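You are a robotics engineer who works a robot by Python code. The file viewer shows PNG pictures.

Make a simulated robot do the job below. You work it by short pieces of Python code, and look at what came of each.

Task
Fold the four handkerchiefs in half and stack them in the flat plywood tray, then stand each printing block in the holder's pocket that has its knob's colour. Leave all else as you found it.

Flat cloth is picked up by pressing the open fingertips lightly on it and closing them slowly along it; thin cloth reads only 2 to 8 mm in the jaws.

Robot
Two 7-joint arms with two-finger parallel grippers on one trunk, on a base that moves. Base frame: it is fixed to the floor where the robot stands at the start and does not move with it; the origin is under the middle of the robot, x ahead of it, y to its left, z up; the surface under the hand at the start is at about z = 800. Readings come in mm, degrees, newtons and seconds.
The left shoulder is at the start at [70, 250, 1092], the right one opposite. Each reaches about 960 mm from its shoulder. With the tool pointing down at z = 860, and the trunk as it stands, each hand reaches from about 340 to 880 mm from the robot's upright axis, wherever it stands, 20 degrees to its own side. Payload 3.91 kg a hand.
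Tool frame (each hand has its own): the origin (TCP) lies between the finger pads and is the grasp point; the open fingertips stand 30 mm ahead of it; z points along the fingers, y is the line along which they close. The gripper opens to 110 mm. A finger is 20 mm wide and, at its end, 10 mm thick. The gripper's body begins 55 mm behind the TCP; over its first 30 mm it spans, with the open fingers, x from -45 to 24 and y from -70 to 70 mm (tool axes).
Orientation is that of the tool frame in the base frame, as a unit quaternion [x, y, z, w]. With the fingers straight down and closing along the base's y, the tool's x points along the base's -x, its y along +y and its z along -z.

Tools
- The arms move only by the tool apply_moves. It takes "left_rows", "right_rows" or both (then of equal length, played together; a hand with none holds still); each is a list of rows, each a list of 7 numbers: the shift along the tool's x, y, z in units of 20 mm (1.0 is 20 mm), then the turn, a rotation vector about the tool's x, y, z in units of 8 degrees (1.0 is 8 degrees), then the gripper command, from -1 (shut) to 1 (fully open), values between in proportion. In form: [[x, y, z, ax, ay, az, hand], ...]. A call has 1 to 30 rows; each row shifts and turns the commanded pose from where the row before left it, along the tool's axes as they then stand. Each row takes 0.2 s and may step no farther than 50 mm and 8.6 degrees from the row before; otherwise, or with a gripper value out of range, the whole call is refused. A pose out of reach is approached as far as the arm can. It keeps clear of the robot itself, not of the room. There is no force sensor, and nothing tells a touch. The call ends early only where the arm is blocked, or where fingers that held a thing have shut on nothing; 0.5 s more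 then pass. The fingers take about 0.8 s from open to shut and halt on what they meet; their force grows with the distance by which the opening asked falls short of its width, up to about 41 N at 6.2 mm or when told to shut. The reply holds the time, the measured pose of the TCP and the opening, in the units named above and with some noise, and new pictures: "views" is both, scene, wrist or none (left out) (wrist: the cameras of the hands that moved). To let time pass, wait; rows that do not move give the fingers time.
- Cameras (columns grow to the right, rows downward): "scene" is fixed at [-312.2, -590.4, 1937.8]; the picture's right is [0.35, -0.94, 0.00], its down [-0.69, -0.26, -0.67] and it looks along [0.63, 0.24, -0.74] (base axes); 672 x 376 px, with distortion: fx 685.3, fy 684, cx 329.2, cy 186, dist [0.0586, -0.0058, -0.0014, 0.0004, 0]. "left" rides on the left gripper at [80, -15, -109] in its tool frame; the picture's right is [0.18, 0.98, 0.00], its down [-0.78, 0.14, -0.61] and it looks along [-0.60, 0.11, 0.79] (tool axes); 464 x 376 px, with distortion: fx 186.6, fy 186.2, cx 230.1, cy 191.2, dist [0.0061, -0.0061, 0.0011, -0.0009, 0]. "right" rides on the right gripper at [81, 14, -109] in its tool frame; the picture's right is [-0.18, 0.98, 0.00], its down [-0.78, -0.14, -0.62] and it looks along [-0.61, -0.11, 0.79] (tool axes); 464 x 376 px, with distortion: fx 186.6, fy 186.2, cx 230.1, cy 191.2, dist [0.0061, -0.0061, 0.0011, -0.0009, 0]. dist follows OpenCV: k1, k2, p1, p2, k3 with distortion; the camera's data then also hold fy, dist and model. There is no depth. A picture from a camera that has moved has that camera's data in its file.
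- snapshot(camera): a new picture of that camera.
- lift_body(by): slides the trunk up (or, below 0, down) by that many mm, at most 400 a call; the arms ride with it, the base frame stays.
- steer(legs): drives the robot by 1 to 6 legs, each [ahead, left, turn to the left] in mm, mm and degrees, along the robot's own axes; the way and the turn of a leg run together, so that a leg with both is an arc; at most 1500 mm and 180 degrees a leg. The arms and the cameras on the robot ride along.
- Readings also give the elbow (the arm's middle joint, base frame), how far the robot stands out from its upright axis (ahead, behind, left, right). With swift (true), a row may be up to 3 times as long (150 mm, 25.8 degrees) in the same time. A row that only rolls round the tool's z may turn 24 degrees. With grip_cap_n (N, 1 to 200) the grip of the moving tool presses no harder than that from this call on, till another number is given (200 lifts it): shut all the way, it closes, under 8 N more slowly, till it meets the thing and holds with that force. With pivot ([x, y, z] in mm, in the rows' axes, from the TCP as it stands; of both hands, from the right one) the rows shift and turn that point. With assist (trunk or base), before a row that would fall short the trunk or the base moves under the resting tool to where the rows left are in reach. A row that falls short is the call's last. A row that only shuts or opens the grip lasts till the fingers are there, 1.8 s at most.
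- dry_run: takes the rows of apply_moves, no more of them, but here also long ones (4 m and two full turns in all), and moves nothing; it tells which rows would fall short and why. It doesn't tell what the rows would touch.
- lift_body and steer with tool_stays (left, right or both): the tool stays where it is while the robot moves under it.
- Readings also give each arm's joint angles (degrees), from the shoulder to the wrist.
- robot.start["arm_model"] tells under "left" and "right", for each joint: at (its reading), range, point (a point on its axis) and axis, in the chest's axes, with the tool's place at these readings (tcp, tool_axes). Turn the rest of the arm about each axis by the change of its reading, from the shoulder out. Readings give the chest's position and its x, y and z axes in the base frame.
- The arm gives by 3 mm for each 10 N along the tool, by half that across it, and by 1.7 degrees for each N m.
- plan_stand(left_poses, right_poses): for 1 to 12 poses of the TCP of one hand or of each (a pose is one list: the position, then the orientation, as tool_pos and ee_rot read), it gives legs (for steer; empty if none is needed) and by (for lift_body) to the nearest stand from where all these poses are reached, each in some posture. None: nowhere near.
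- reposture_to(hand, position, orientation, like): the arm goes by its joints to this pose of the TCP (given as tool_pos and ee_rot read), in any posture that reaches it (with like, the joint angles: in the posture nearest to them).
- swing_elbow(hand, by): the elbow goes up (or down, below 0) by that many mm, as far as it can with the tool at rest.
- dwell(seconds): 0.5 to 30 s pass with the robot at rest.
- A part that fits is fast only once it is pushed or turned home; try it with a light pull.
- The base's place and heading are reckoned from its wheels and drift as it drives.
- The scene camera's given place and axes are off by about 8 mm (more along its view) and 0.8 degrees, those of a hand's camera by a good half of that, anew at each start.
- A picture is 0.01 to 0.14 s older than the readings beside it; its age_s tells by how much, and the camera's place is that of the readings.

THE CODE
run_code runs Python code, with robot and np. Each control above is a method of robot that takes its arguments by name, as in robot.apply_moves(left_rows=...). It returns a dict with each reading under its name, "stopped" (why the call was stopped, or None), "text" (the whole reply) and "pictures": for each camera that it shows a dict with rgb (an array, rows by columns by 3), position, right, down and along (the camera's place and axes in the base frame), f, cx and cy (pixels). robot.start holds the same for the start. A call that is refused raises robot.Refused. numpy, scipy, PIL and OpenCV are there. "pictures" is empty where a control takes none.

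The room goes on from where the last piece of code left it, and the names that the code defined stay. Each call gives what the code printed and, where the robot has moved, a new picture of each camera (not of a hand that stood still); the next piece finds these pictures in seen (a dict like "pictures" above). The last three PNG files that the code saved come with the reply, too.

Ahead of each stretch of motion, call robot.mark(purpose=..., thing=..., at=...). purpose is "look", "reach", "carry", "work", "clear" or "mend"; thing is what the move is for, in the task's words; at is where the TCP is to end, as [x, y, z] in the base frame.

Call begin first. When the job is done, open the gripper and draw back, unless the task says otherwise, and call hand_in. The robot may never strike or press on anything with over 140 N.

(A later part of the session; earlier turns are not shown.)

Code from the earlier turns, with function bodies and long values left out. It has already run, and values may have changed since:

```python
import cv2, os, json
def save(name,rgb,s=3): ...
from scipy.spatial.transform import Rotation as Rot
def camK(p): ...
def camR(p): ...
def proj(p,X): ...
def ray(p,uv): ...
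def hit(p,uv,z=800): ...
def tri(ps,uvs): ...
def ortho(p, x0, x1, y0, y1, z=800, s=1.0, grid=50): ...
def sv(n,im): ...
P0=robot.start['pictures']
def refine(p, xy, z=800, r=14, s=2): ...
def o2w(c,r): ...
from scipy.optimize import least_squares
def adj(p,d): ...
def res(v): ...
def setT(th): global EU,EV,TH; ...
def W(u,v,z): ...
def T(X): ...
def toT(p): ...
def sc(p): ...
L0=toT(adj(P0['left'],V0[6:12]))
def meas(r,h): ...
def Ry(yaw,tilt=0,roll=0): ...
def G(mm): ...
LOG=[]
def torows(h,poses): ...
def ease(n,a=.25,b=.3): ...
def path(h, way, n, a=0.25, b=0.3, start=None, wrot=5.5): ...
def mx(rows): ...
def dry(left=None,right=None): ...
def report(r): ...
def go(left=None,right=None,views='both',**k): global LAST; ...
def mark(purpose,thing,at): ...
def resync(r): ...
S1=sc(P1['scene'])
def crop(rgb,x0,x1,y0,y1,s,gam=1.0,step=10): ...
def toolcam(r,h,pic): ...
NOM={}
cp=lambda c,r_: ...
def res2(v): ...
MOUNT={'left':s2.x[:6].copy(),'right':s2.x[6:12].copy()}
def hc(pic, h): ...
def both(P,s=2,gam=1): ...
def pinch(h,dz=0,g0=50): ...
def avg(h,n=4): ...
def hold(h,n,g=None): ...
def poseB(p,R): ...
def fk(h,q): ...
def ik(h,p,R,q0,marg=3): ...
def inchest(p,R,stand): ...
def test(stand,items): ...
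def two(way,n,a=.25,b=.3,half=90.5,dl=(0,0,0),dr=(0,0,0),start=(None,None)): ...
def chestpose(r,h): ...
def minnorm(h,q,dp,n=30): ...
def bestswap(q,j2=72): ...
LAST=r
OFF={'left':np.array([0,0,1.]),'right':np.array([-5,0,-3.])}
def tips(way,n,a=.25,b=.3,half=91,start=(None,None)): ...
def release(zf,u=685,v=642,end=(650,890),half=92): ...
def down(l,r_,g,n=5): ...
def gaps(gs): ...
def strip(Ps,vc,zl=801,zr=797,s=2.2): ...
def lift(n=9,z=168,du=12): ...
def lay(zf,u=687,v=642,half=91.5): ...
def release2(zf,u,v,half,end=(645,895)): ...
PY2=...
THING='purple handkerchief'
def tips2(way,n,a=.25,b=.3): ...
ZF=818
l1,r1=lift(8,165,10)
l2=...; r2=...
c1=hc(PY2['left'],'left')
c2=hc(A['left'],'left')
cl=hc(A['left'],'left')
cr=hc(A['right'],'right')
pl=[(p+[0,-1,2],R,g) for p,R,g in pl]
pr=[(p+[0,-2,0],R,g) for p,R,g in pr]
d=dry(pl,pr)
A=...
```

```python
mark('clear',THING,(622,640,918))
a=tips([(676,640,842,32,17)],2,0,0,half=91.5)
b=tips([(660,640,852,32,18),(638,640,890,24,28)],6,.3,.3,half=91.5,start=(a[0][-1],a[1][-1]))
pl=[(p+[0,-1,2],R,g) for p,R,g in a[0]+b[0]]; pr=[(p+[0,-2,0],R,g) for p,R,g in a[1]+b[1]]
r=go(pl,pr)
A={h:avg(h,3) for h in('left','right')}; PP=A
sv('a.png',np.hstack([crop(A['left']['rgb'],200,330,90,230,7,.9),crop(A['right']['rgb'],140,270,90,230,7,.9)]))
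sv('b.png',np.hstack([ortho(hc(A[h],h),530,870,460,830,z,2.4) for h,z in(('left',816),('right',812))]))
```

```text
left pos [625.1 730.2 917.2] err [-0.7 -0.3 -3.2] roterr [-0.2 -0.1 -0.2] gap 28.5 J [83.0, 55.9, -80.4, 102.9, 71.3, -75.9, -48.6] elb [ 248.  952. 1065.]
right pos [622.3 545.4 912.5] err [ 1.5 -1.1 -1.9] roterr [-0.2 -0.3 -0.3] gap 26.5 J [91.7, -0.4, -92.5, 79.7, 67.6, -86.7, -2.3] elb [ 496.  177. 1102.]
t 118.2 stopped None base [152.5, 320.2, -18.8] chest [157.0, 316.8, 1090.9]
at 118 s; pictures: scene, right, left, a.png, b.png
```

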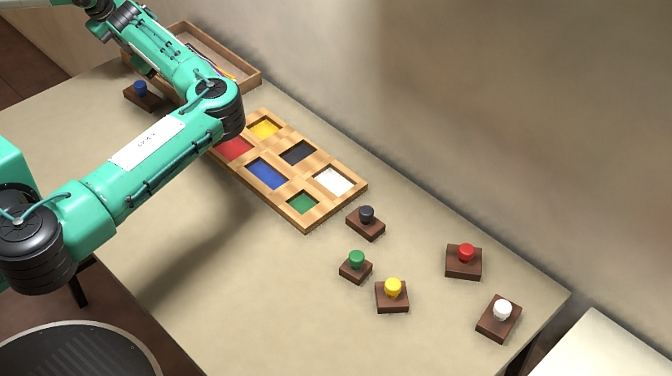

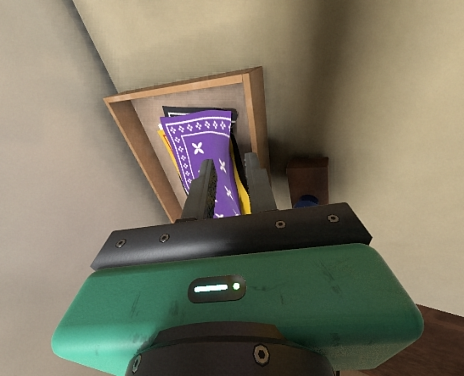

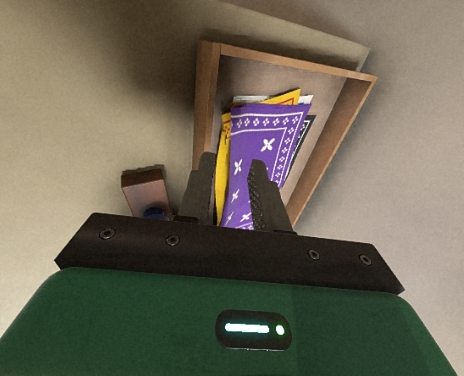

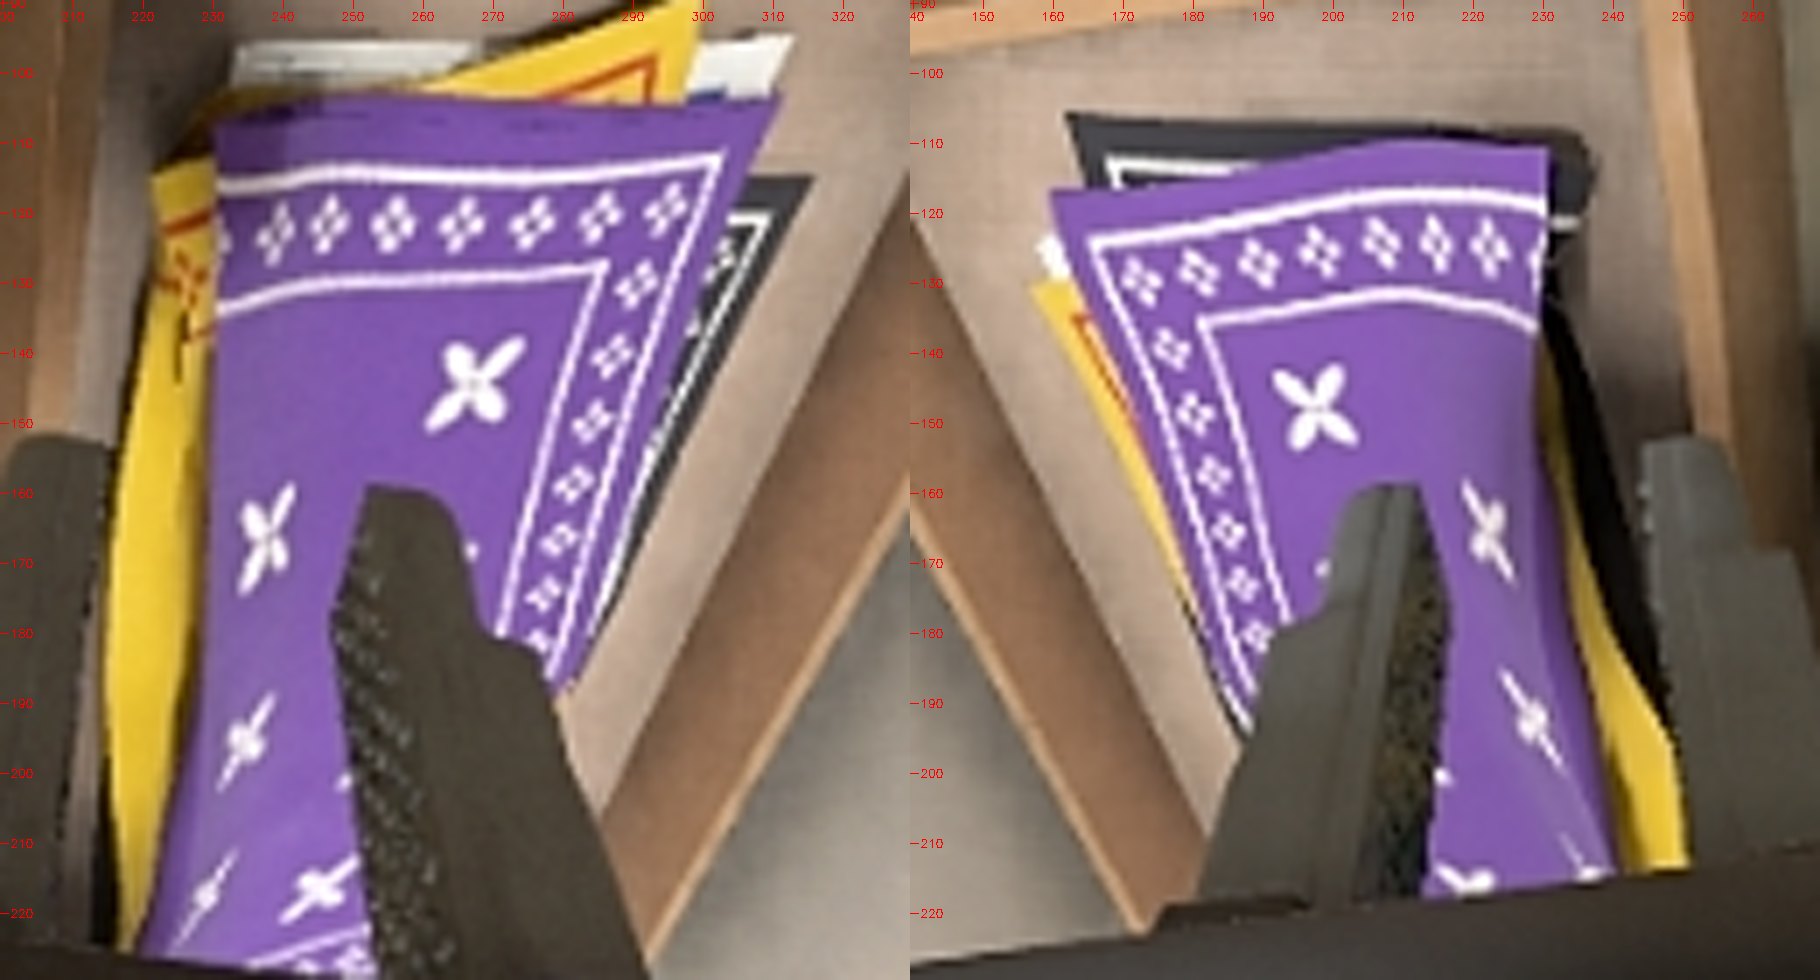

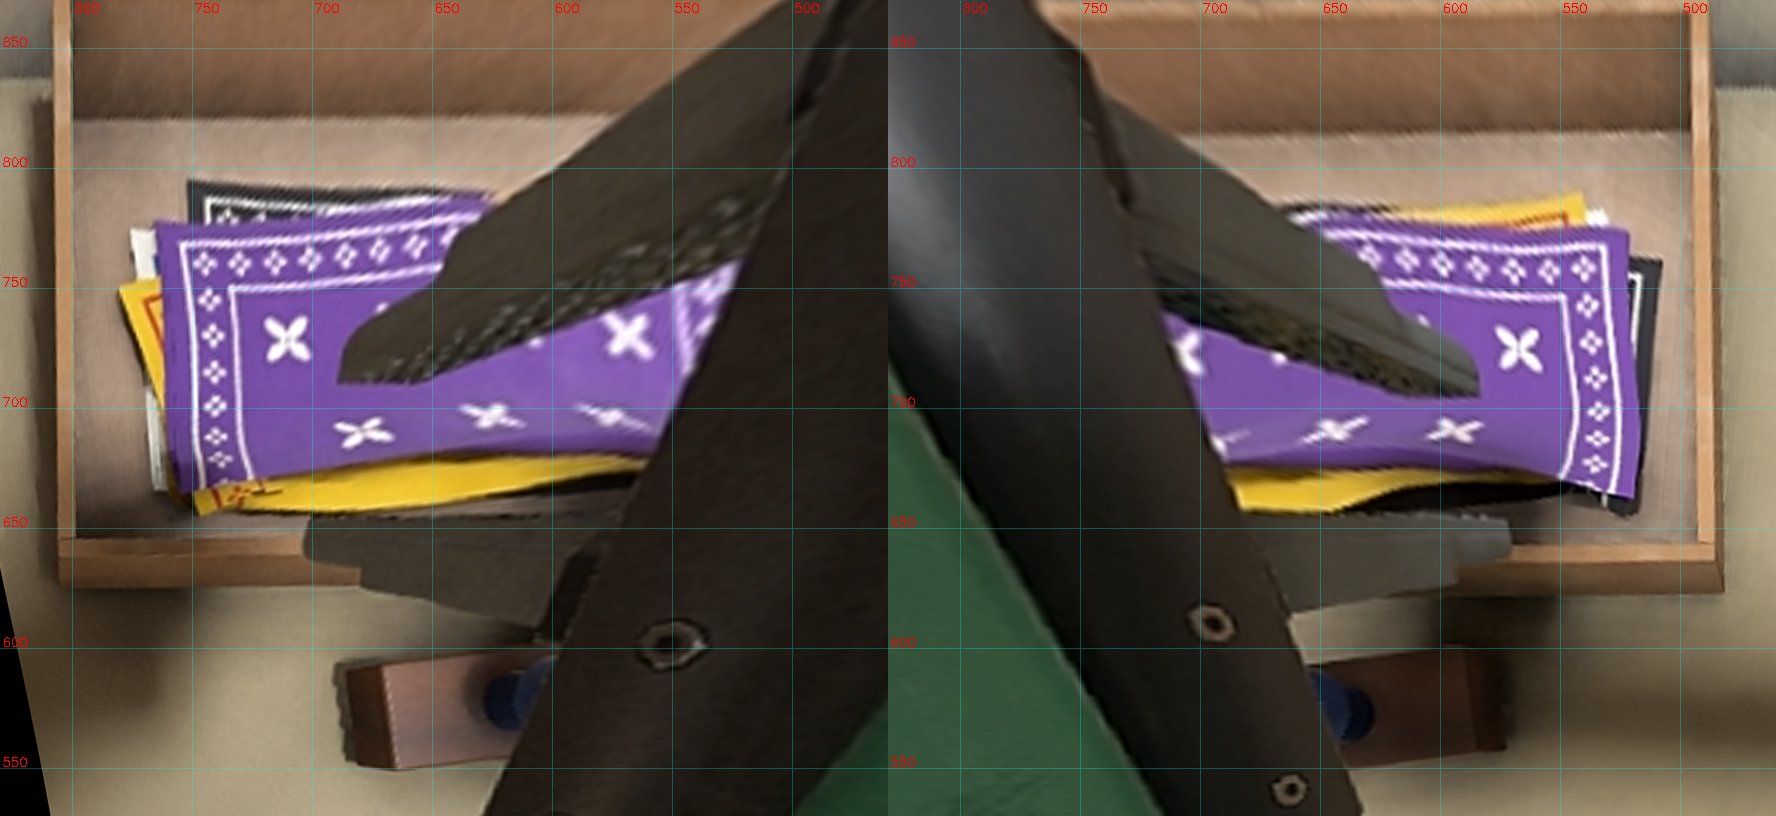

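```python
cl=hc(PP['left'],'left'); cr=hc(PP['right'],'right'); cr['position']=cr['position']-np.array([-5,8,-4]); 
for nm,a,b in(('row2 M',(235,196),(228.3,192.5)),('row2 R',(229.3,217.5),(222.3,165)),('row2 L',(237.5,166.3),(236.5,214.3)),('row1 R',(245,216.7),(197.5,147.7)),('row1 L',(267.3,144.3),(219,216.5))):
    X,e=tri([cl,cr],[a,b]); print(nm,X,np.round(e,1))
# fold silhouette seen from both cameras, at several heights
for z in(830,838,846,854):
    L=hit(cl,[(230,160),(229.5,180),(228,195),(225,210)],z); R=hit(cr,[(229,140),(229,160),(232,180),(236.5,200)],z)
    print(z,L[:,:2].round().tolist(),R[:,:2].round().tolist())
```

```text
row2 M [692.69 630.68 822.4 ] [0.5 0.5]
row2 R [692.8  582.05 820.99] [0.6 0.6]
row2 L [688.32 681.06 818.74] [0.1 0.1]
row1 R [734.21 561.82 810.69] [0.2 0.2]
row1 L [733.93 707.43 809.89] [0.1 0.1]
830 [[669.0, 699.0], [674.0, 668.0], [676.0, 642.0], [677.0, 612.0]] [[669.0, 540.0], [675.0, 568.0], [676.0, 599.0], [676.0, 636.0]]
838 [[664.0, 704.0], [669.0, 675.0], [671.0, 649.0], [672.0, 621.0]] [[665.0, 537.0], [670.0, 563.0], [672.0, 593.0], [671.0, 628.0]]
846 [[659.0, 709.0], [664.0, 681.0], [666.0, 657.0], [667.0, 630.0]] [[660.0, 533.0], [665.0, 558.0], [667.0, 587.0], [666.0, 621.0]]
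854 [[655.0, 714.0], [659.0, 687.0], [661.0, 665.0], [662.0, 639.0]] [[656.0, 529.0], [660.0, 553.0], [662.0, 581.0], [662.0, 613.0]]
at 118 s; pictures: none, as the robot has not moved
```

```python
Sx=sc(avg('scene',4))
Lh=hc(P0['left'],'left')
sv('a.png',np.vstack([ortho(c,555,785,10,410,z,3.6,25) for c,z in((S1,820),(L0,820))]))
Rc=hc(LOG[4]['pictures']['right'],'right'); print([l['time_s'] for l in LOG])
sv('b.png',ortho(Sx,530,840,-440,20,820,3.6,25))
```

```text
[5.9, 7.8, 11.3, 15.4, 26.8, 33.8, 37.5, 40.0, 42.5, 43.9, 45.8, 51.8, 57.6, 61.5, 63.9, 68.0, 69.6, 72.4, 73.6, 79.9, 83.6, 86.6, 90.9, 96.0, 97.3, 98.8, 104.9, 111.4, 115.5, 118.2]
at 118 s; pictures: a.png, b.png
```

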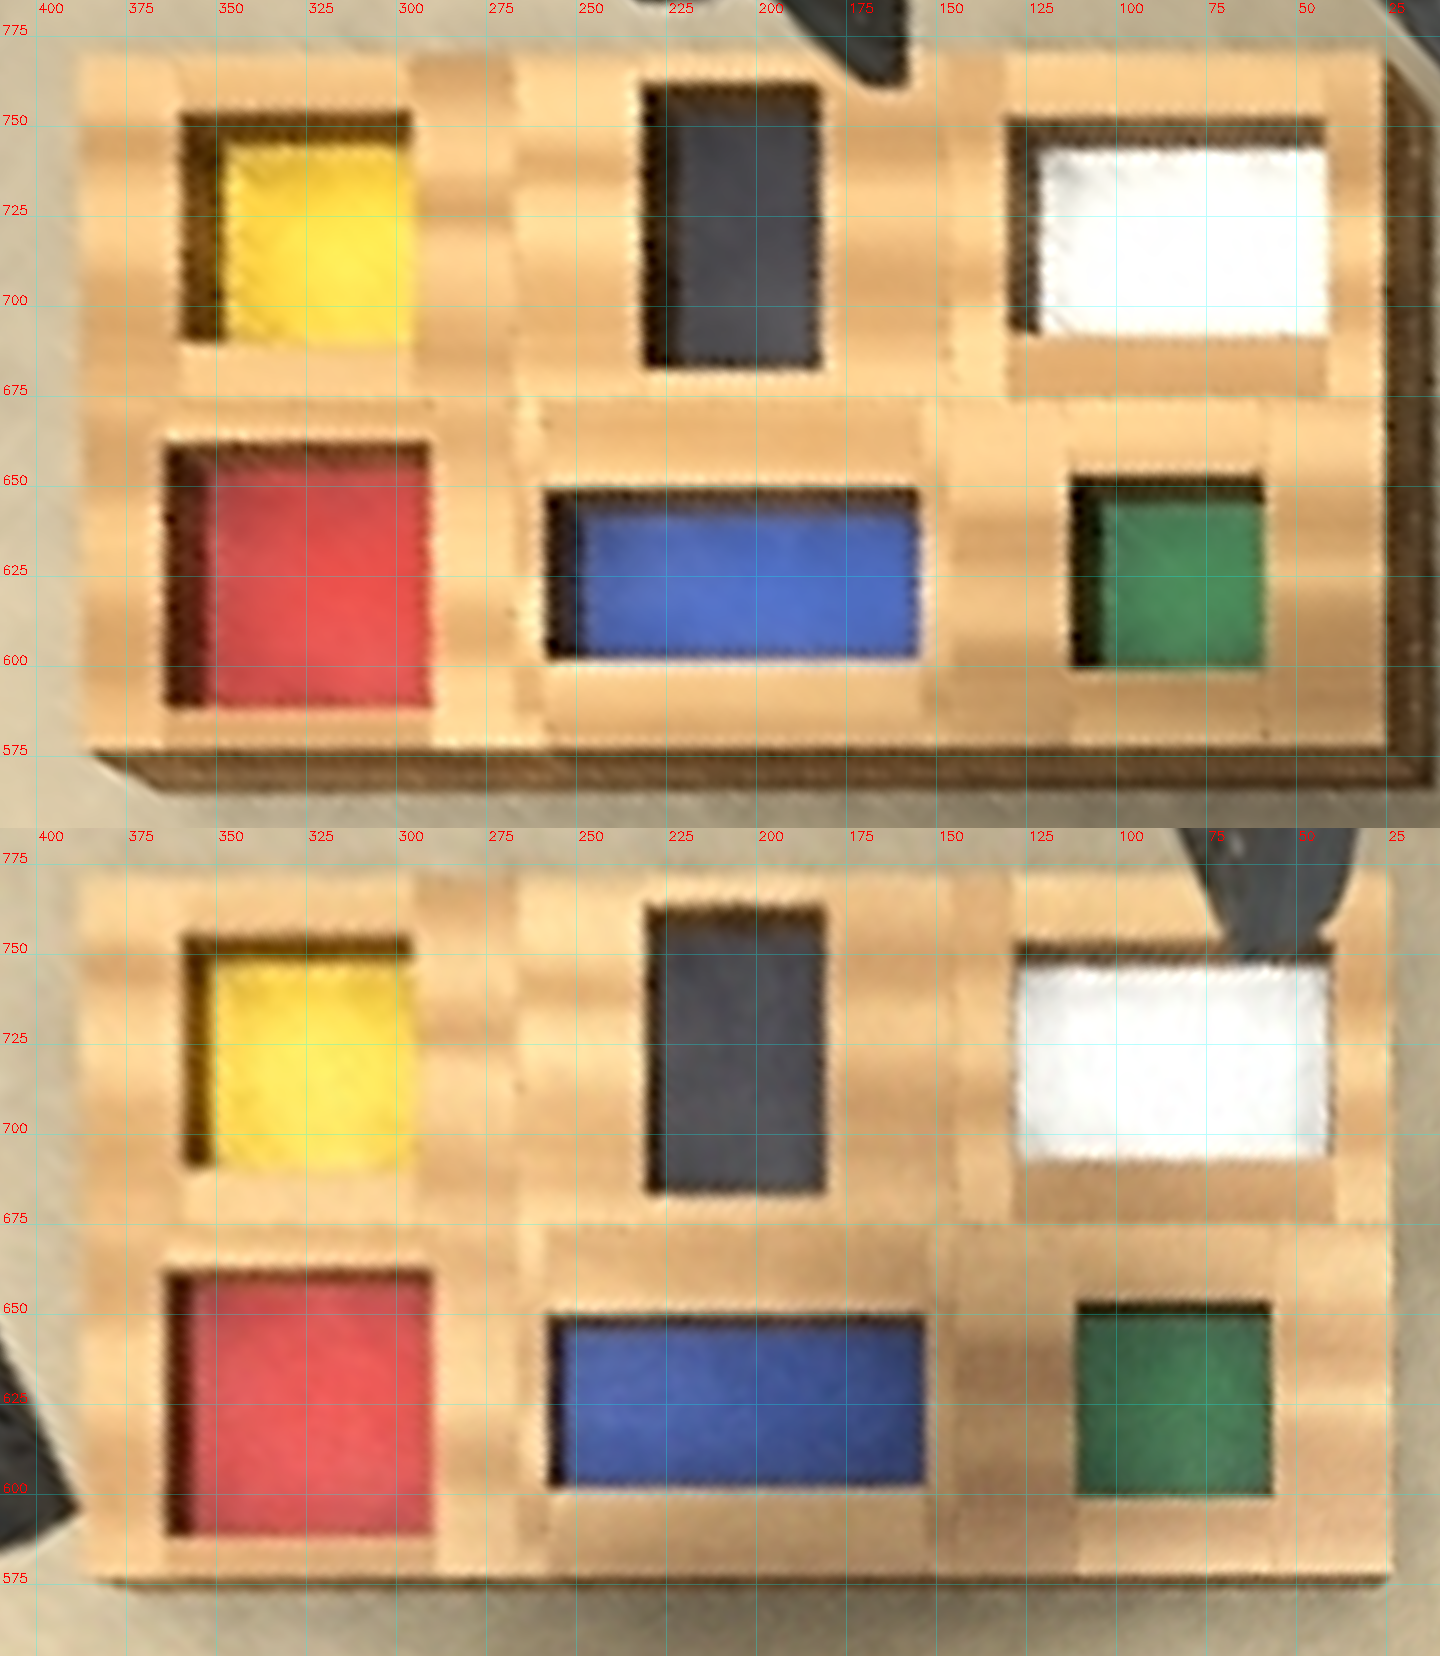

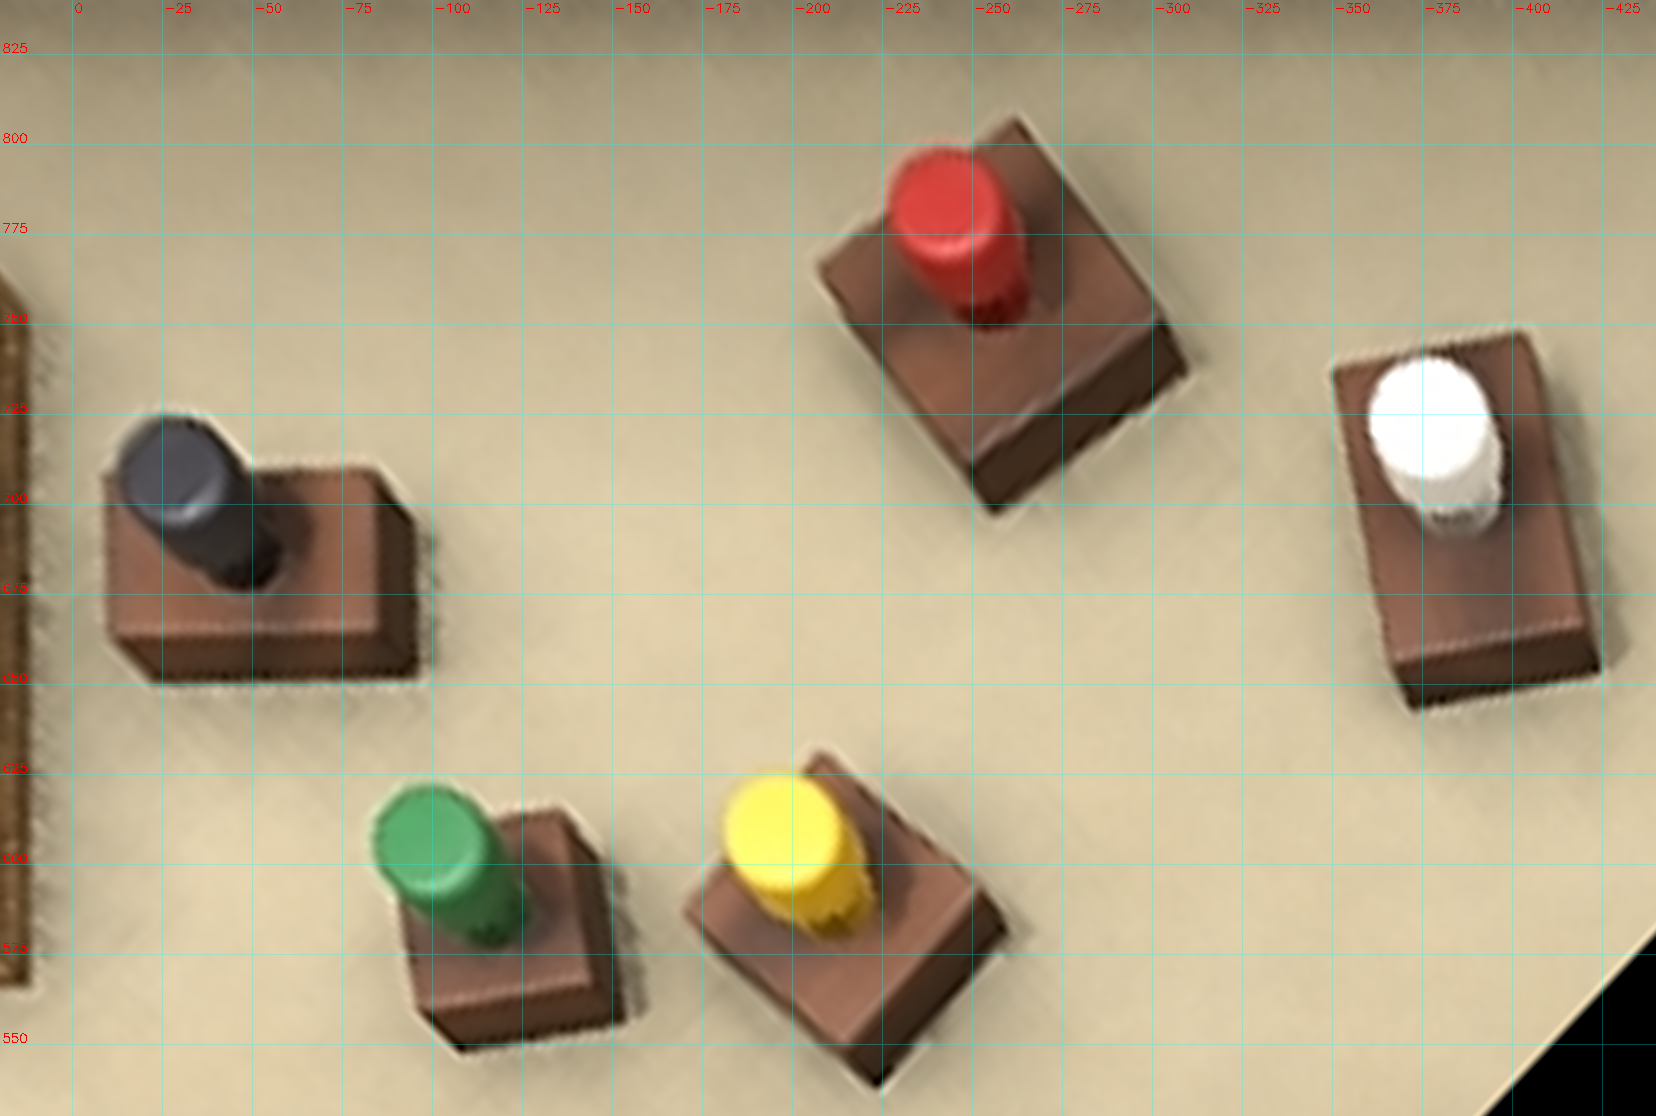

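```python
resync(LAST)
mark('reach','blue printing block',(578,628,912))
pl=path('left',[((600,690,925),Ry(88,12),38),((578,628,912),Ry(84),48)],15,.25,.5)
pr=path('right',[((600,400,950),Ry(-90,12),38),((590,90,945),Ry(-95),50)],15,.2,.3)
d=dry(pl,pr)
if 'every row' in d['text']:
    r=go(pl,pr)
    A={h:avg(h,3) for h in('left','right','scene')}
    sv('a.png',ortho(hc(A['left'],'left'),520,650,550,710,820,6,25))
    sv('b.png',crop(A['scene']['rgb'],100,290,0,130,8,.9))
```

```text
{'left_rows': (15, (np.float64(11.5), np.float64(2.3))), 'right_rows': (15, (np.float64(38.1), np.float64(3.1)))}
every row is in reach
left pos [578.8 628.6 912.5] err [0.8 0.6 0.5] roterr [ 0.  -0.2  0.3] gap 48.5 J [85.2, 42.9, -81.6, 99.5, 87.0, -95.5, -45.7] elb [ 321.  897. 1070.]
right pos [590.8  90.5 944.2] err [ 0.8  0.5 -0.8] roterr [0.2 0.1 0. ] gap 48.5 J [89.7, 59.4, -82.9, 107.5, 91.9, -96.3, -30.6] elb [ 357. -198. 1094.]
t 122.4 stopped None base [152.5, 320.1, -18.8] chest [155.9, 314.9, 1092.2]
at 122 s; pictures: scene, right, left, a.png, b.png
```

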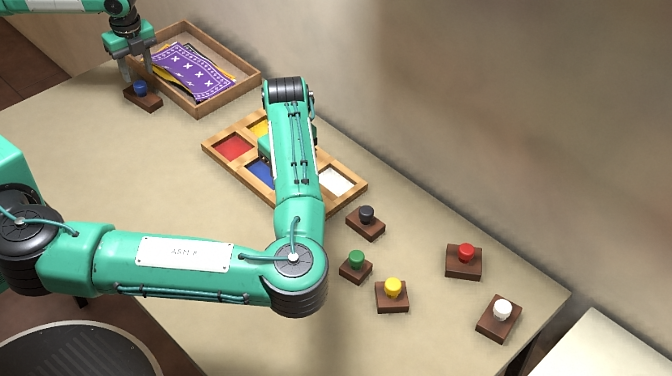

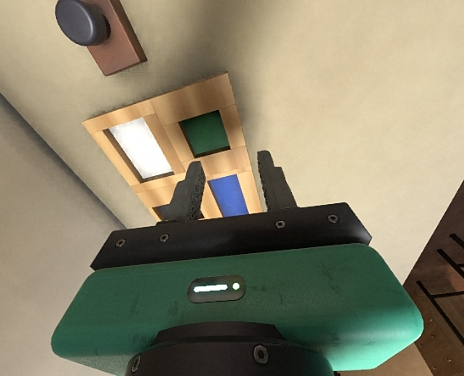

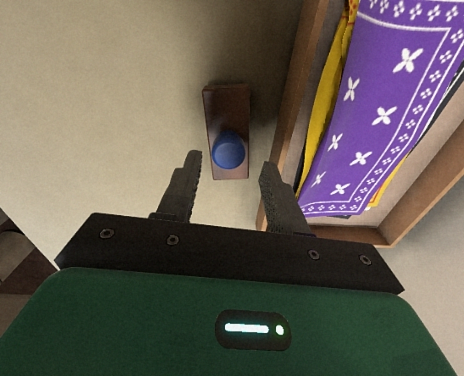

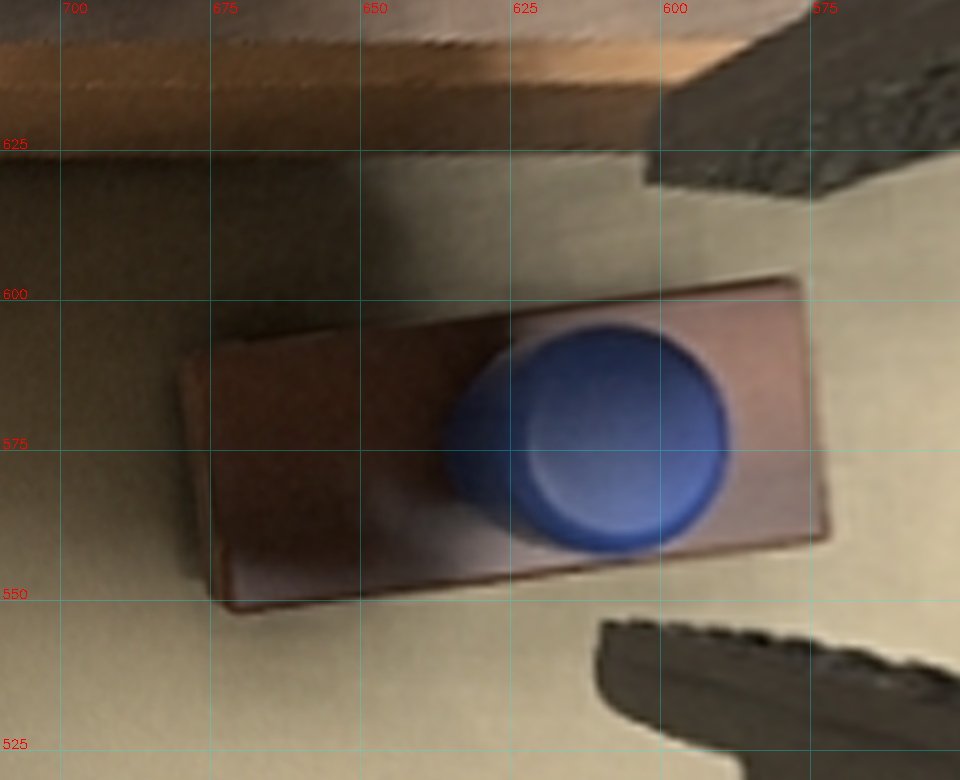

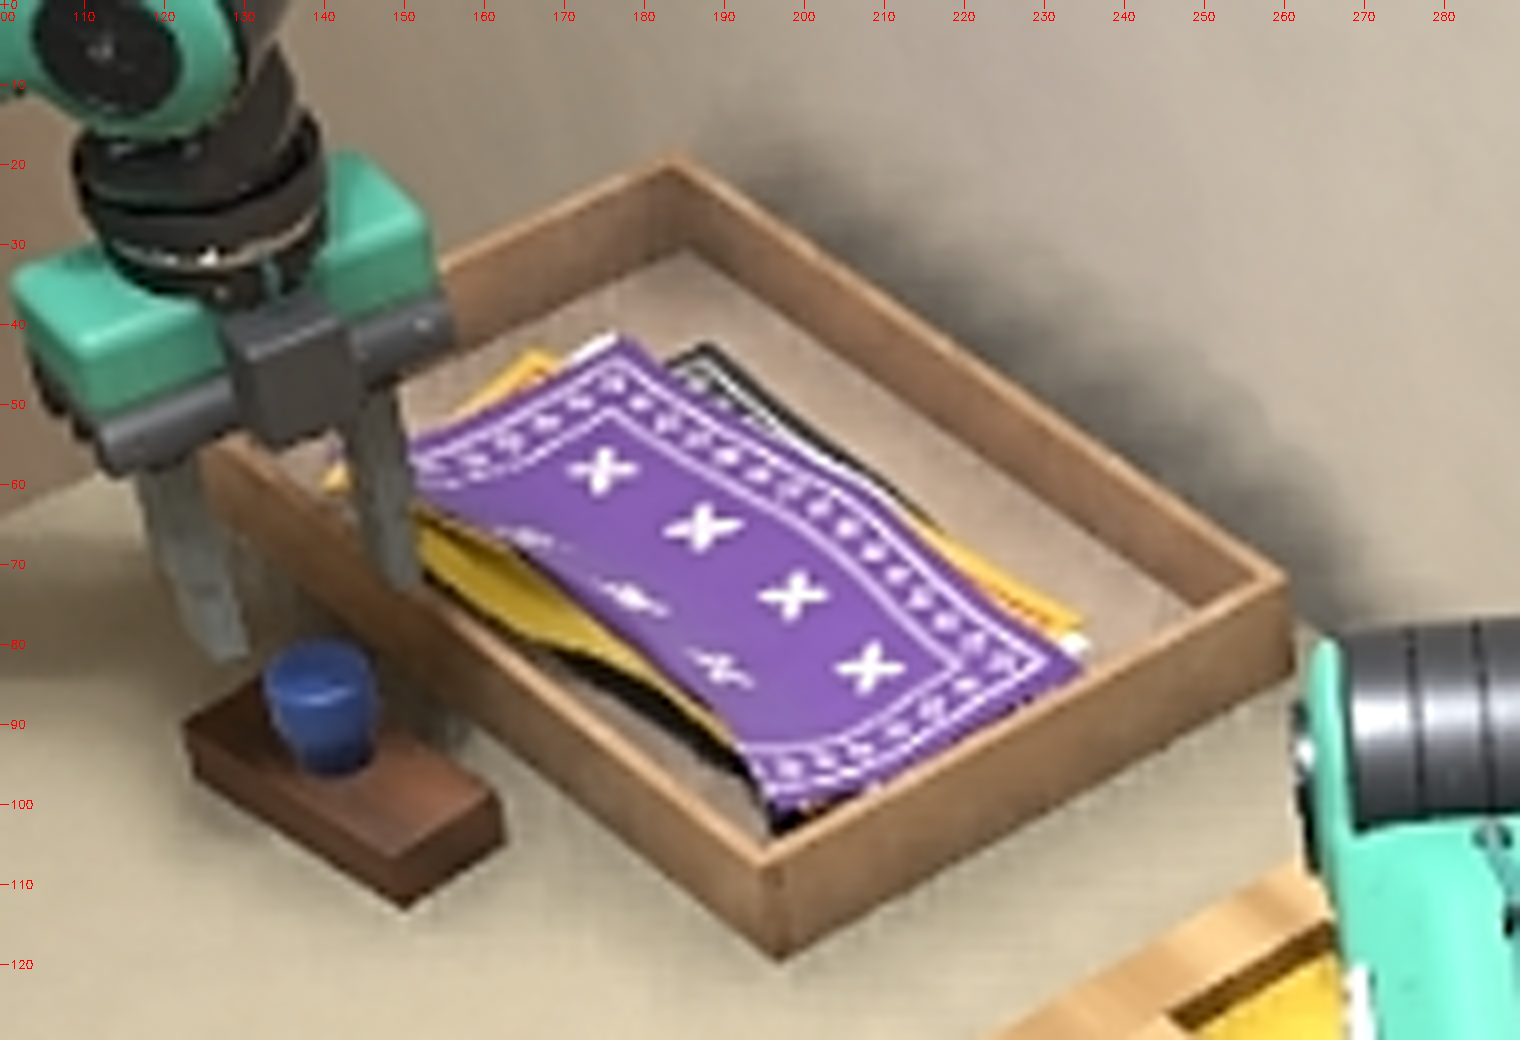

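```python
from scipy.ndimage import map_coordinates, gaussian_filter
def boxhit(o,D,lo,hi):
    with np.errstate(divide='ignore',invalid='ignore'):
        t1=(np.array(lo)-o)/D; t2=(np.array(hi)-o)/D
    tn=np.minimum(t1,t2).max(1); tf=np.maximum(t1,t2).min(1)
    return (tn<tf)&(tf>0)&(tn<1)
def toolpose(c,h):
    n=adj(NOM[h],MOUNT[h]); R=camR(c).T@camR(n); return c['position']-R@n['position'],R
def hidden(c,h,gap,X,boxes=(),m=2.5):
    bad=np.zeros(len(X),bool)
    if h:
        p,R=toolpose(c,h); o=R.T@(c['position']-p); D=(X-p)@R-o; g=gap/2
        for lo,hi in(([-10-m,g-m,-60],[10+m,g+11+m,30+m]),([-10-m,-g-11-m,-60],[10+m,-g+m,30+m]),([-11-m,g-m,-60],[11+m,g+19+m,12+m]),([-11-m,-g-19-m,-60],[11+m,-g+m,12+m]),([-45,-58,-100],[23+m,58,-54+m]),([-45,-78,-100],[26,78,-72])):
            bad|=boxhit(o,D,lo,hi)
    for (u,v,yaw),lo,hi in boxes:
        Z=Rot.from_euler('z',yaw,degrees=True).as_matrix(); o=Z.T@(c['position']-[u,v,0]); D=(X-[u,v,0])@Z-o
        bad|=boxhit(o,D,lo,hi)
    return bad
def edgefit(c,h,gap,model,x0,sig,boxes=lambda x:(),Rs=(6,4,2.5,2),show=None,thr=4):
    img=gaussian_filter(np.sqrt(c['rgb'].astype(float)/255)*255,(.6,.6,0)); x=np.array(x0,float); x0=x.copy()
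    for Rr in Rs:
        X,Tn=model(x,x); uv=proj(c,X); t=proj(c,X+Tn)-uv; t/=np.linalg.norm(t,axis=1)[:,None]+1e-9; n=np.c_[-t[:,1],t[:,0]]
        ok=~hidden(c,h,gap,X,boxes(x))&(uv>4).all(1)&(uv[:,0]<img.shape[1]-5)&(uv[:,1]<img.shape[0]-5)
        s=np.arange(-Rr-.5,Rr+.51,.25); prof=0
        for k in(-1,0,1):
            Q=uv[:,None]+s[None,:,None]*n[:,None]+k*t[:,None]
            prof=prof+np.stack([map_coordinates(img[...,i],[Q[...,1],Q[...,0]],order=3,mode='nearest') for i in range(3)],-1)/3
        g=np.linalg.norm(prof[:,4:]-prof[:,:-4],axis=2); ss=s[2:-2]; k=(g*np.exp(-.5*(ss/(1.5*Rr))**2)).argmax(1)
        ok&=(g[np.arange(len(k)),k]>thr)&(k>0)&(k<len(ss)-1); tgt=uv+ss[k][:,None]*n; xr=x.copy()
        def f(y):
            e=((proj(c,model(y,xr)[0])-tgt)*n).sum(1)[ok]/.4
            return np.r_[np.sign(e)*np.sqrt(np.log1p(e*e)),(y-x0)/np.array(sig)]
        x=least_squares(f,x).x
    e=((proj(c,model(x,xr)[0])-tgt)*n).sum(1)[ok]
    print('fit',x.round(1),'n',ok.sum(),'med err px',np.median(abs(e)).round(2))
    if show:
        uv=proj(c,model(x,xr)[0]); lo=np.maximum(uv[ok].min(0)-15,0).astype(int); hi=np.minimum(uv[ok].max(0)+15,[img.shape[1],img.shape[0]]).astype(int)
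        S=int(min(8,900//max(hi-lo))); im=crop(c['rgb'],lo[0],hi[0],lo[1],hi[1],S,.7,20)
        for q,o_ in zip(uv,ok): cv2.circle(im,tuple(int(a) for a in(q-lo+.5)*S),2,(0,255,0) if o_ else(255,0,255),-1)
        sv(show,im)
    return x
def rect(u,v,yaw,L,Wd,z):
    a=np.radians(yaw); e1=np.array([np.cos(a),np.sin(a),0]); e2=np.array([-np.sin(a),np.cos(a),0]); C=np.array([u,v,z])
    return np.array([C+e1*L/2*i+e2*Wd/2*j for i,j in((1,1),(-1,1),(-1,-1),(1,-1))])
def seg(A_,B_,n):
    t=np.linspace(.1,.9,n)[:,None]; d=(B_-A_)/np.linalg.norm(B_-A_); return A_+(B_-A_)*t,np.tile(d,(n,1))
BH=21.; KH=34.; KR=15.
def blockmodel(c):
    def m(x,xr):
        u,v,yaw,z,L,Wd,kh,kr=x; top=rect(u,v,yaw,L,Wd,z); tr=rect(*xr[:3],xr[4],xr[5],xr[3]); out=[]
        for i in range(4):
            mid=(tr[i]+tr[(i+1)%4])/2; vis=(mid-tr.mean(0))@(c['position']-mid)>0
            dz=np.array([0,0,-BH+.5 if vis else -.5]); out.append(seg(top[i]+dz,top[(i+1)%4]+dz,14))
        a0=np.arctan2(xr[1]-c['position'][1],xr[0]-c['position'][0]); a=a0+np.linspace(-1.3,1.3,14)
        out.append((np.c_[u+kr*np.cos(a),v+kr*np.sin(a),np.full(14,z+kh-1)],np.c_[-np.sin(a),np.cos(a),0*a]))
        return np.vstack([o[0] for o in out]),np.vstack([o[1] for o in out])
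    return m
def fitblock(c,h,gap,u,v,yaw,z,L,Wd,show=None,sz=2,sL=1.5,Rs=(7,5,3,2)):
    kb=lambda x:[((x[0],x[1],0),[-12,-12,x[3]+2],[12,12,x[3]+KH-4])]
    def kb2(x): return [((x[0],x[1],np.degrees(np.arctan2(x[1]-c['position'][1],x[0]-c['position'][0]))),[-14,-17,x[3]+1],[10,17,x[3]+KH-5])]
    return edgefit(c,h,gap,blockmodel(c),[u,v,yaw,z,L,Wd,KH,KR],[20,20,10,sz,sL,sL,1.5,.7],kb2,Rs,show)
POCK={'yellow':(48.3,120.8,63.6,63.6),'black':(48.3,0,79.5,49.5),'white':(48.3,-120.8,60,89),'red':(-48.3,120.8,74,74),'blue':(-48.3,0,47.7,104),'green':(-48.3,-120.8,53.5,53.5)}
def pocket(x,name):
    a=np.radians(x[2]); du,dv=POCK[name][:2]; return np.array([x[0]+du*np.cos(a)-dv*np.sin(a),x[1]+du*np.sin(a)+dv*np.cos(a)])
def holdermodel(c,names):
    def m(x,xr):
        out=[]
        for nm in names:
            q=rect(*pocket(x,nm),x[2],*POCK[nm][2:],x[3])
            for i in range(4): out.append(seg(q[i],q[(i+1)%4],10))
        q=rect(x[0],x[1],x[2],193.5,363,x[3]); qr=rect(xr[0],xr[1],xr[2],193.5,363,xr[3])
        for i in range(4): out.append(seg(q[i],q[(i+1)%4],20))
        return np.vstack([o[0] for o in out]),np.vstack([o[1] for o in out])
    return m
xb=fitblock(hc(A['left'],'left'),'left',48.5,576,624.4,96.7,821,100,43.5,'a.png')
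cR=hc(A['right'],'right')
xh=edgefit(cR,'right',48.5,holdermodel(cR,POCK),[671,214,.2,818],[20,20,3,10],Rs=(6,4,2.5,2),show='b.png')
cS=sc(A['scene'])
xs=edgefit(S1,None,0,holdermodel(S1,POCK),[674,206.7,.2,821],[20,20,3,1],Rs=(2,1.5,1.5),show='c.png')
```

```text
fit [575.9 622.9  97.  820.6  99.2  45.   32.5  15.3] n 69 med err px 0.09
fit [672.3 214.3   0.8 818. ] n 135 med err px 0.23
fit [673.9 206.7   0.1 820. ] n 319 med err px 0.01
at 122 s; pictures: a.png, b.png, c.png
```

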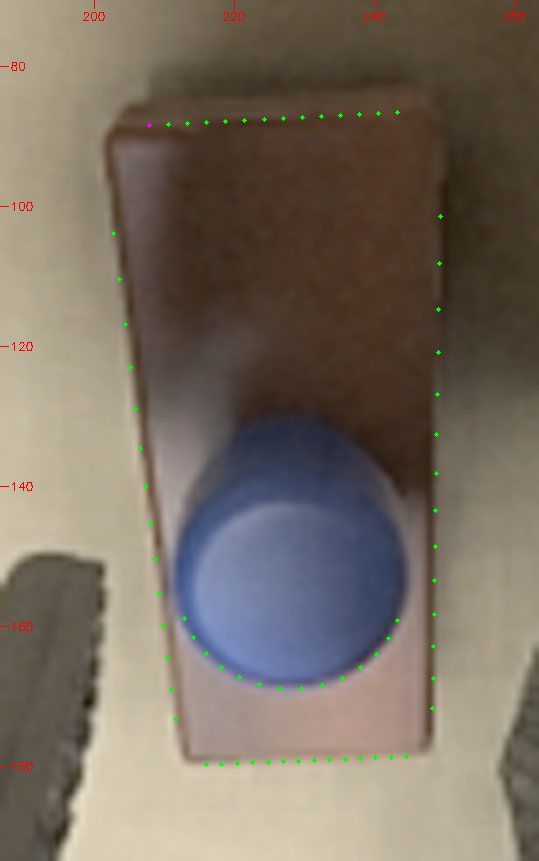

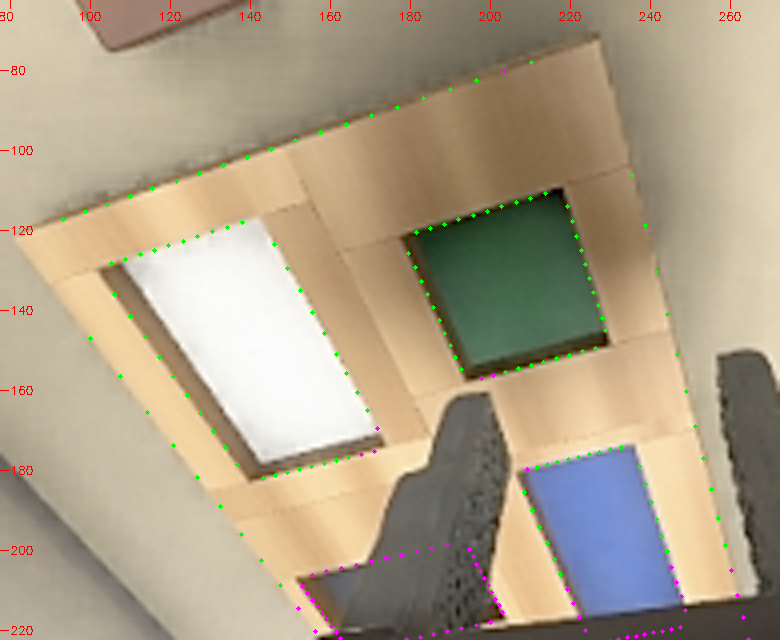

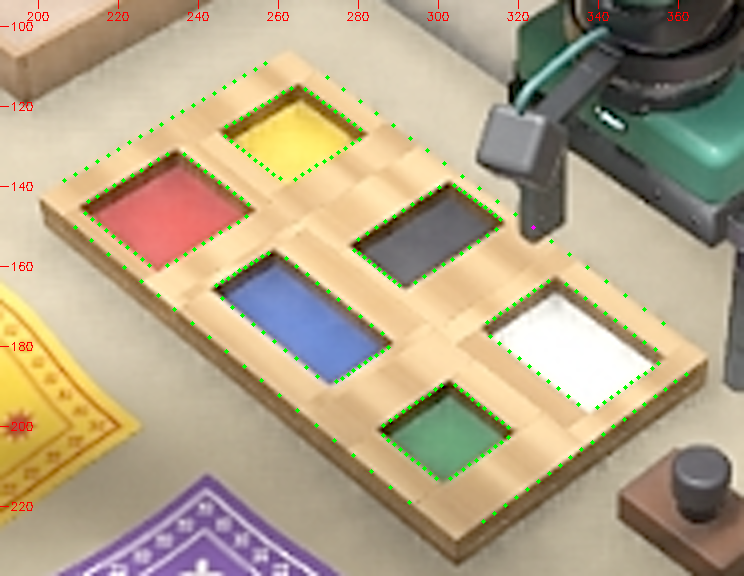

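```python
mark('reach','blue printing block',(576,624.5,857))
tg=np.array([575.3,624.0,856.5])
pl=path('left',[(tg+[0,0,25],Ry(86),48),(tg,Ry(87),48)],5,.3,.6); pl+=[(tg,Ry(87),0)]
r=go(left=pl)
B=avg('left',3); cB=hc(B,'left')
sv('a.png',ortho(cB,520,650,550,710,821,6,25)); sv('b.png',crop(B['rgb'],150,310,60,230,5,.7))
```

```text
left pos [576.  624.1 857.2] err [0.7 0.1 0.7] roterr [0.2 0.1 0.1] gap 30.5 J [81.8, 42.7, -85.0, 99.6, 83.7, -90.5, -42.5] elb [ 321.  895. 1049.]
right pos [590.6  90.5 944.2] err [ 0.6  0.5 -0.8] roterr [0.2 0.1 0.1] gap 48.5 J [90.6, 59.4, -83.9, 107.5, 92.3, -96.0, -30.6] elb [ 356. -198. 1096.]
t 124.6 stopped None base [152.5, 320.1, -18.8] chest [155.7, 314.9, 1090.9]
at 125 s; pictures: scene, left, a.png, b.png
```

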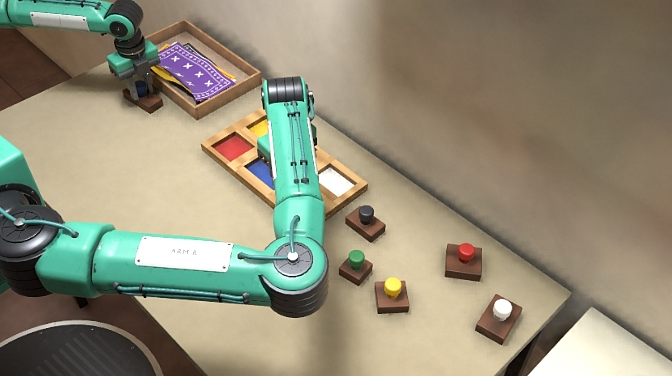

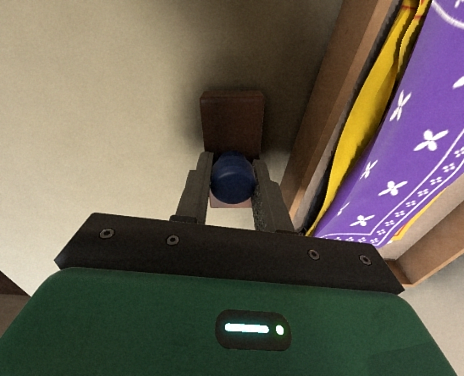

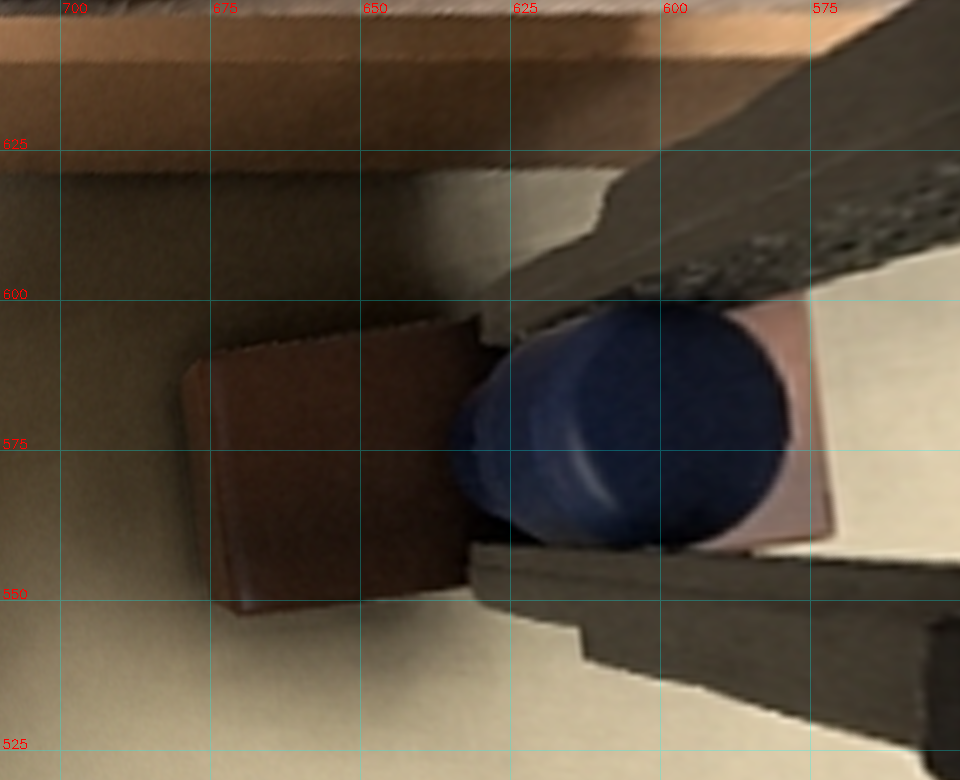

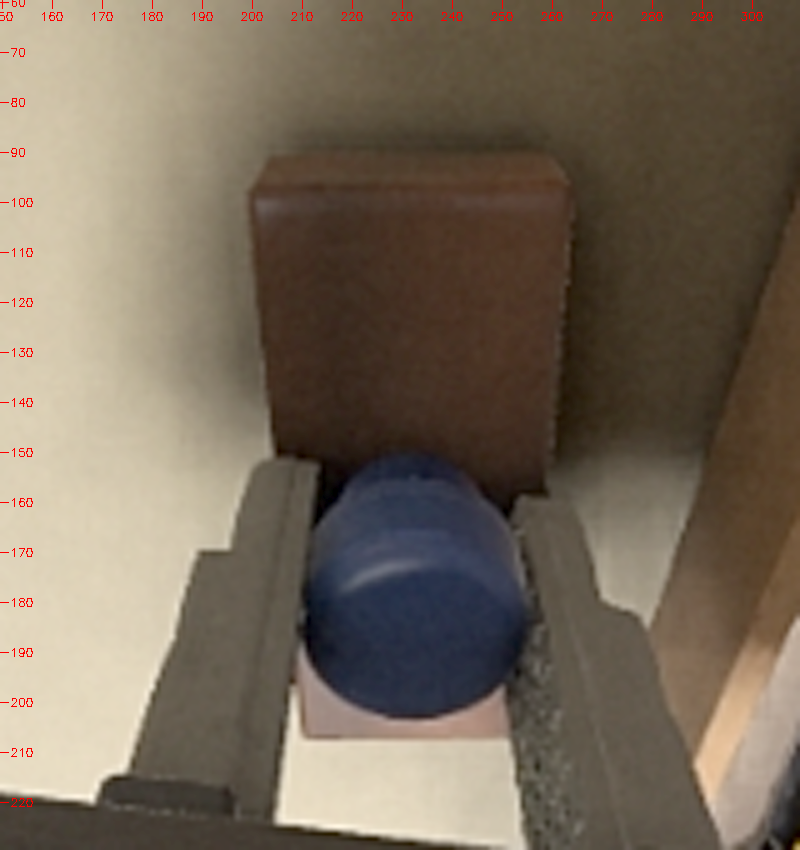

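```python
mark('carry','blue printing block',(626,207,868))
pl=path('left',[((575,620,895),Ry(87),0),((590,540,918),Ry(84),0),((625,356,915),Ry(80),0)],13,.3,.3)
r=go(left=pl,views=None)
r=robot.steer(legs=[[-16,-150,0]]); LAST=r; resync(r); report(r); print(T([*r['robot x, y, heading'][:2],0]))
A={h:avg(h,3) for h in('left','right')}; cL=hc(A['left'],'left')
p,R=meas(r,'left')
held=lambda p,yaw,L,Wd:[((p[0],p[1],yaw),[-L/2-3,-Wd/2-3,p[2]-61],[L/2+3,Wd/2+3,p[2]-33]),((p[0],p[1],yaw),[-17,-17,p[2]-40],[17,17,p[2]])]
xh=edgefit(cL,'left',30.5,holdermodel(cL,POCK),[674,203,.1,821],[20,20,3,10],boxes=lambda x:held(p,90,100,44),Rs=(8,5,3,2),show='b.png')
print(pocket(xh,'blue'))
sv('a.png',ortho(hc(A['right'],'right'),520,850,-440,60,817,3,25))
```

```text
left pos [600.  493.6 918.7] err [-25.  137.6   3.7] roterr [-0.1  0.1  3. ] gap 0.0 J [87.0, 25.8, -83.1, 92.5, 87.4, -95.5, -36.9] elb [ 394.  803. 1075.]
right pos [590.4  90.4 944.6] err [ 0.4  0.4 -0.4] roterr [0.2 0.1 0.1] gap 48.5 J [90.6, 59.5, -83.9, 107.5, 92.3, -96.0, -30.6] elb [ 356. -198. 1096.]
t 126.6 stopped stopped in row 8 (left hand): the held thing left the tool; the commanded pose is now the measured one base [152.5, 320.2, -18.8] chest [155.6, 314.6, 1091.7]
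time_s: 126.6
left_tool_pos: [752.4, 193.8, 918.7]
left_ee_rot: [0.875, 0.485, -0.001, 0.0]
left_finger_gap: 0.0
left_joint angles: [87.0, 25.8, -83.1, 92.5, 87.4, -95.5, -36.9]
left_elbow: [696.9, 561.1, 1075.1]
right_tool_pos: [573.3, -167.6, 944.6]
right_ee_rot: [-0.501, 0.866, 0.002, 0.001]
right_finger_gap: 48.5
right_joint angles: [90.6, 59.5, -83.9, 107.5, 92.3, -96.0, -30.6]
right_elbow: [239.1, -329.9, 1096.1]
left joints allow a turn about the tool's z of: [130.0, -210.0]
trunk travel left (down, up): [-527.0, 413.0]
robot x, y, heading: [152.5, 320.2, -18.8]
stands out: [670.0, 290.0, 480.0, 660.0]
chest position: [155.6, 314.6, 1091.7]
chest axes: [[0.9471, -0.3209, -0.0039], [0.3209, 0.9471, 0.0005], [0.0036, -0.0018, 1.0]]
stopped in row 8 (left hand): the held thing left the tool; the commanded pose is now the measured one
left pos [600.1 343.7 918.4] err [0. 0. 0.] roterr [0. 0. 0.] gap 0.0 J [87.0, 25.8, -83.1, 92.5, 87.4, -95.5, -36.9] elb [ 394.  655. 1075.]
right pos [590.1 -59.9 944.3] err [0. 0. 0.] roterr [0. 0. 0.] gap 48.5 J [90.6, 59.5, -83.9, 107.5, 92.3, -96.0, -30.6] elb [ 356. -346. 1096.]
t 128.3 stopped None base [91.5, 177.8, -18.6] chest [92.0, 179.2, 1091.5]
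[  7.79 199.81   0.  ]
fit [673.  203.6   0.5 823.3] n 84 med err px 0.22
[624.66 203.2 ]
at 128 s; pictures: scene, right, left, b.png, a.png
```

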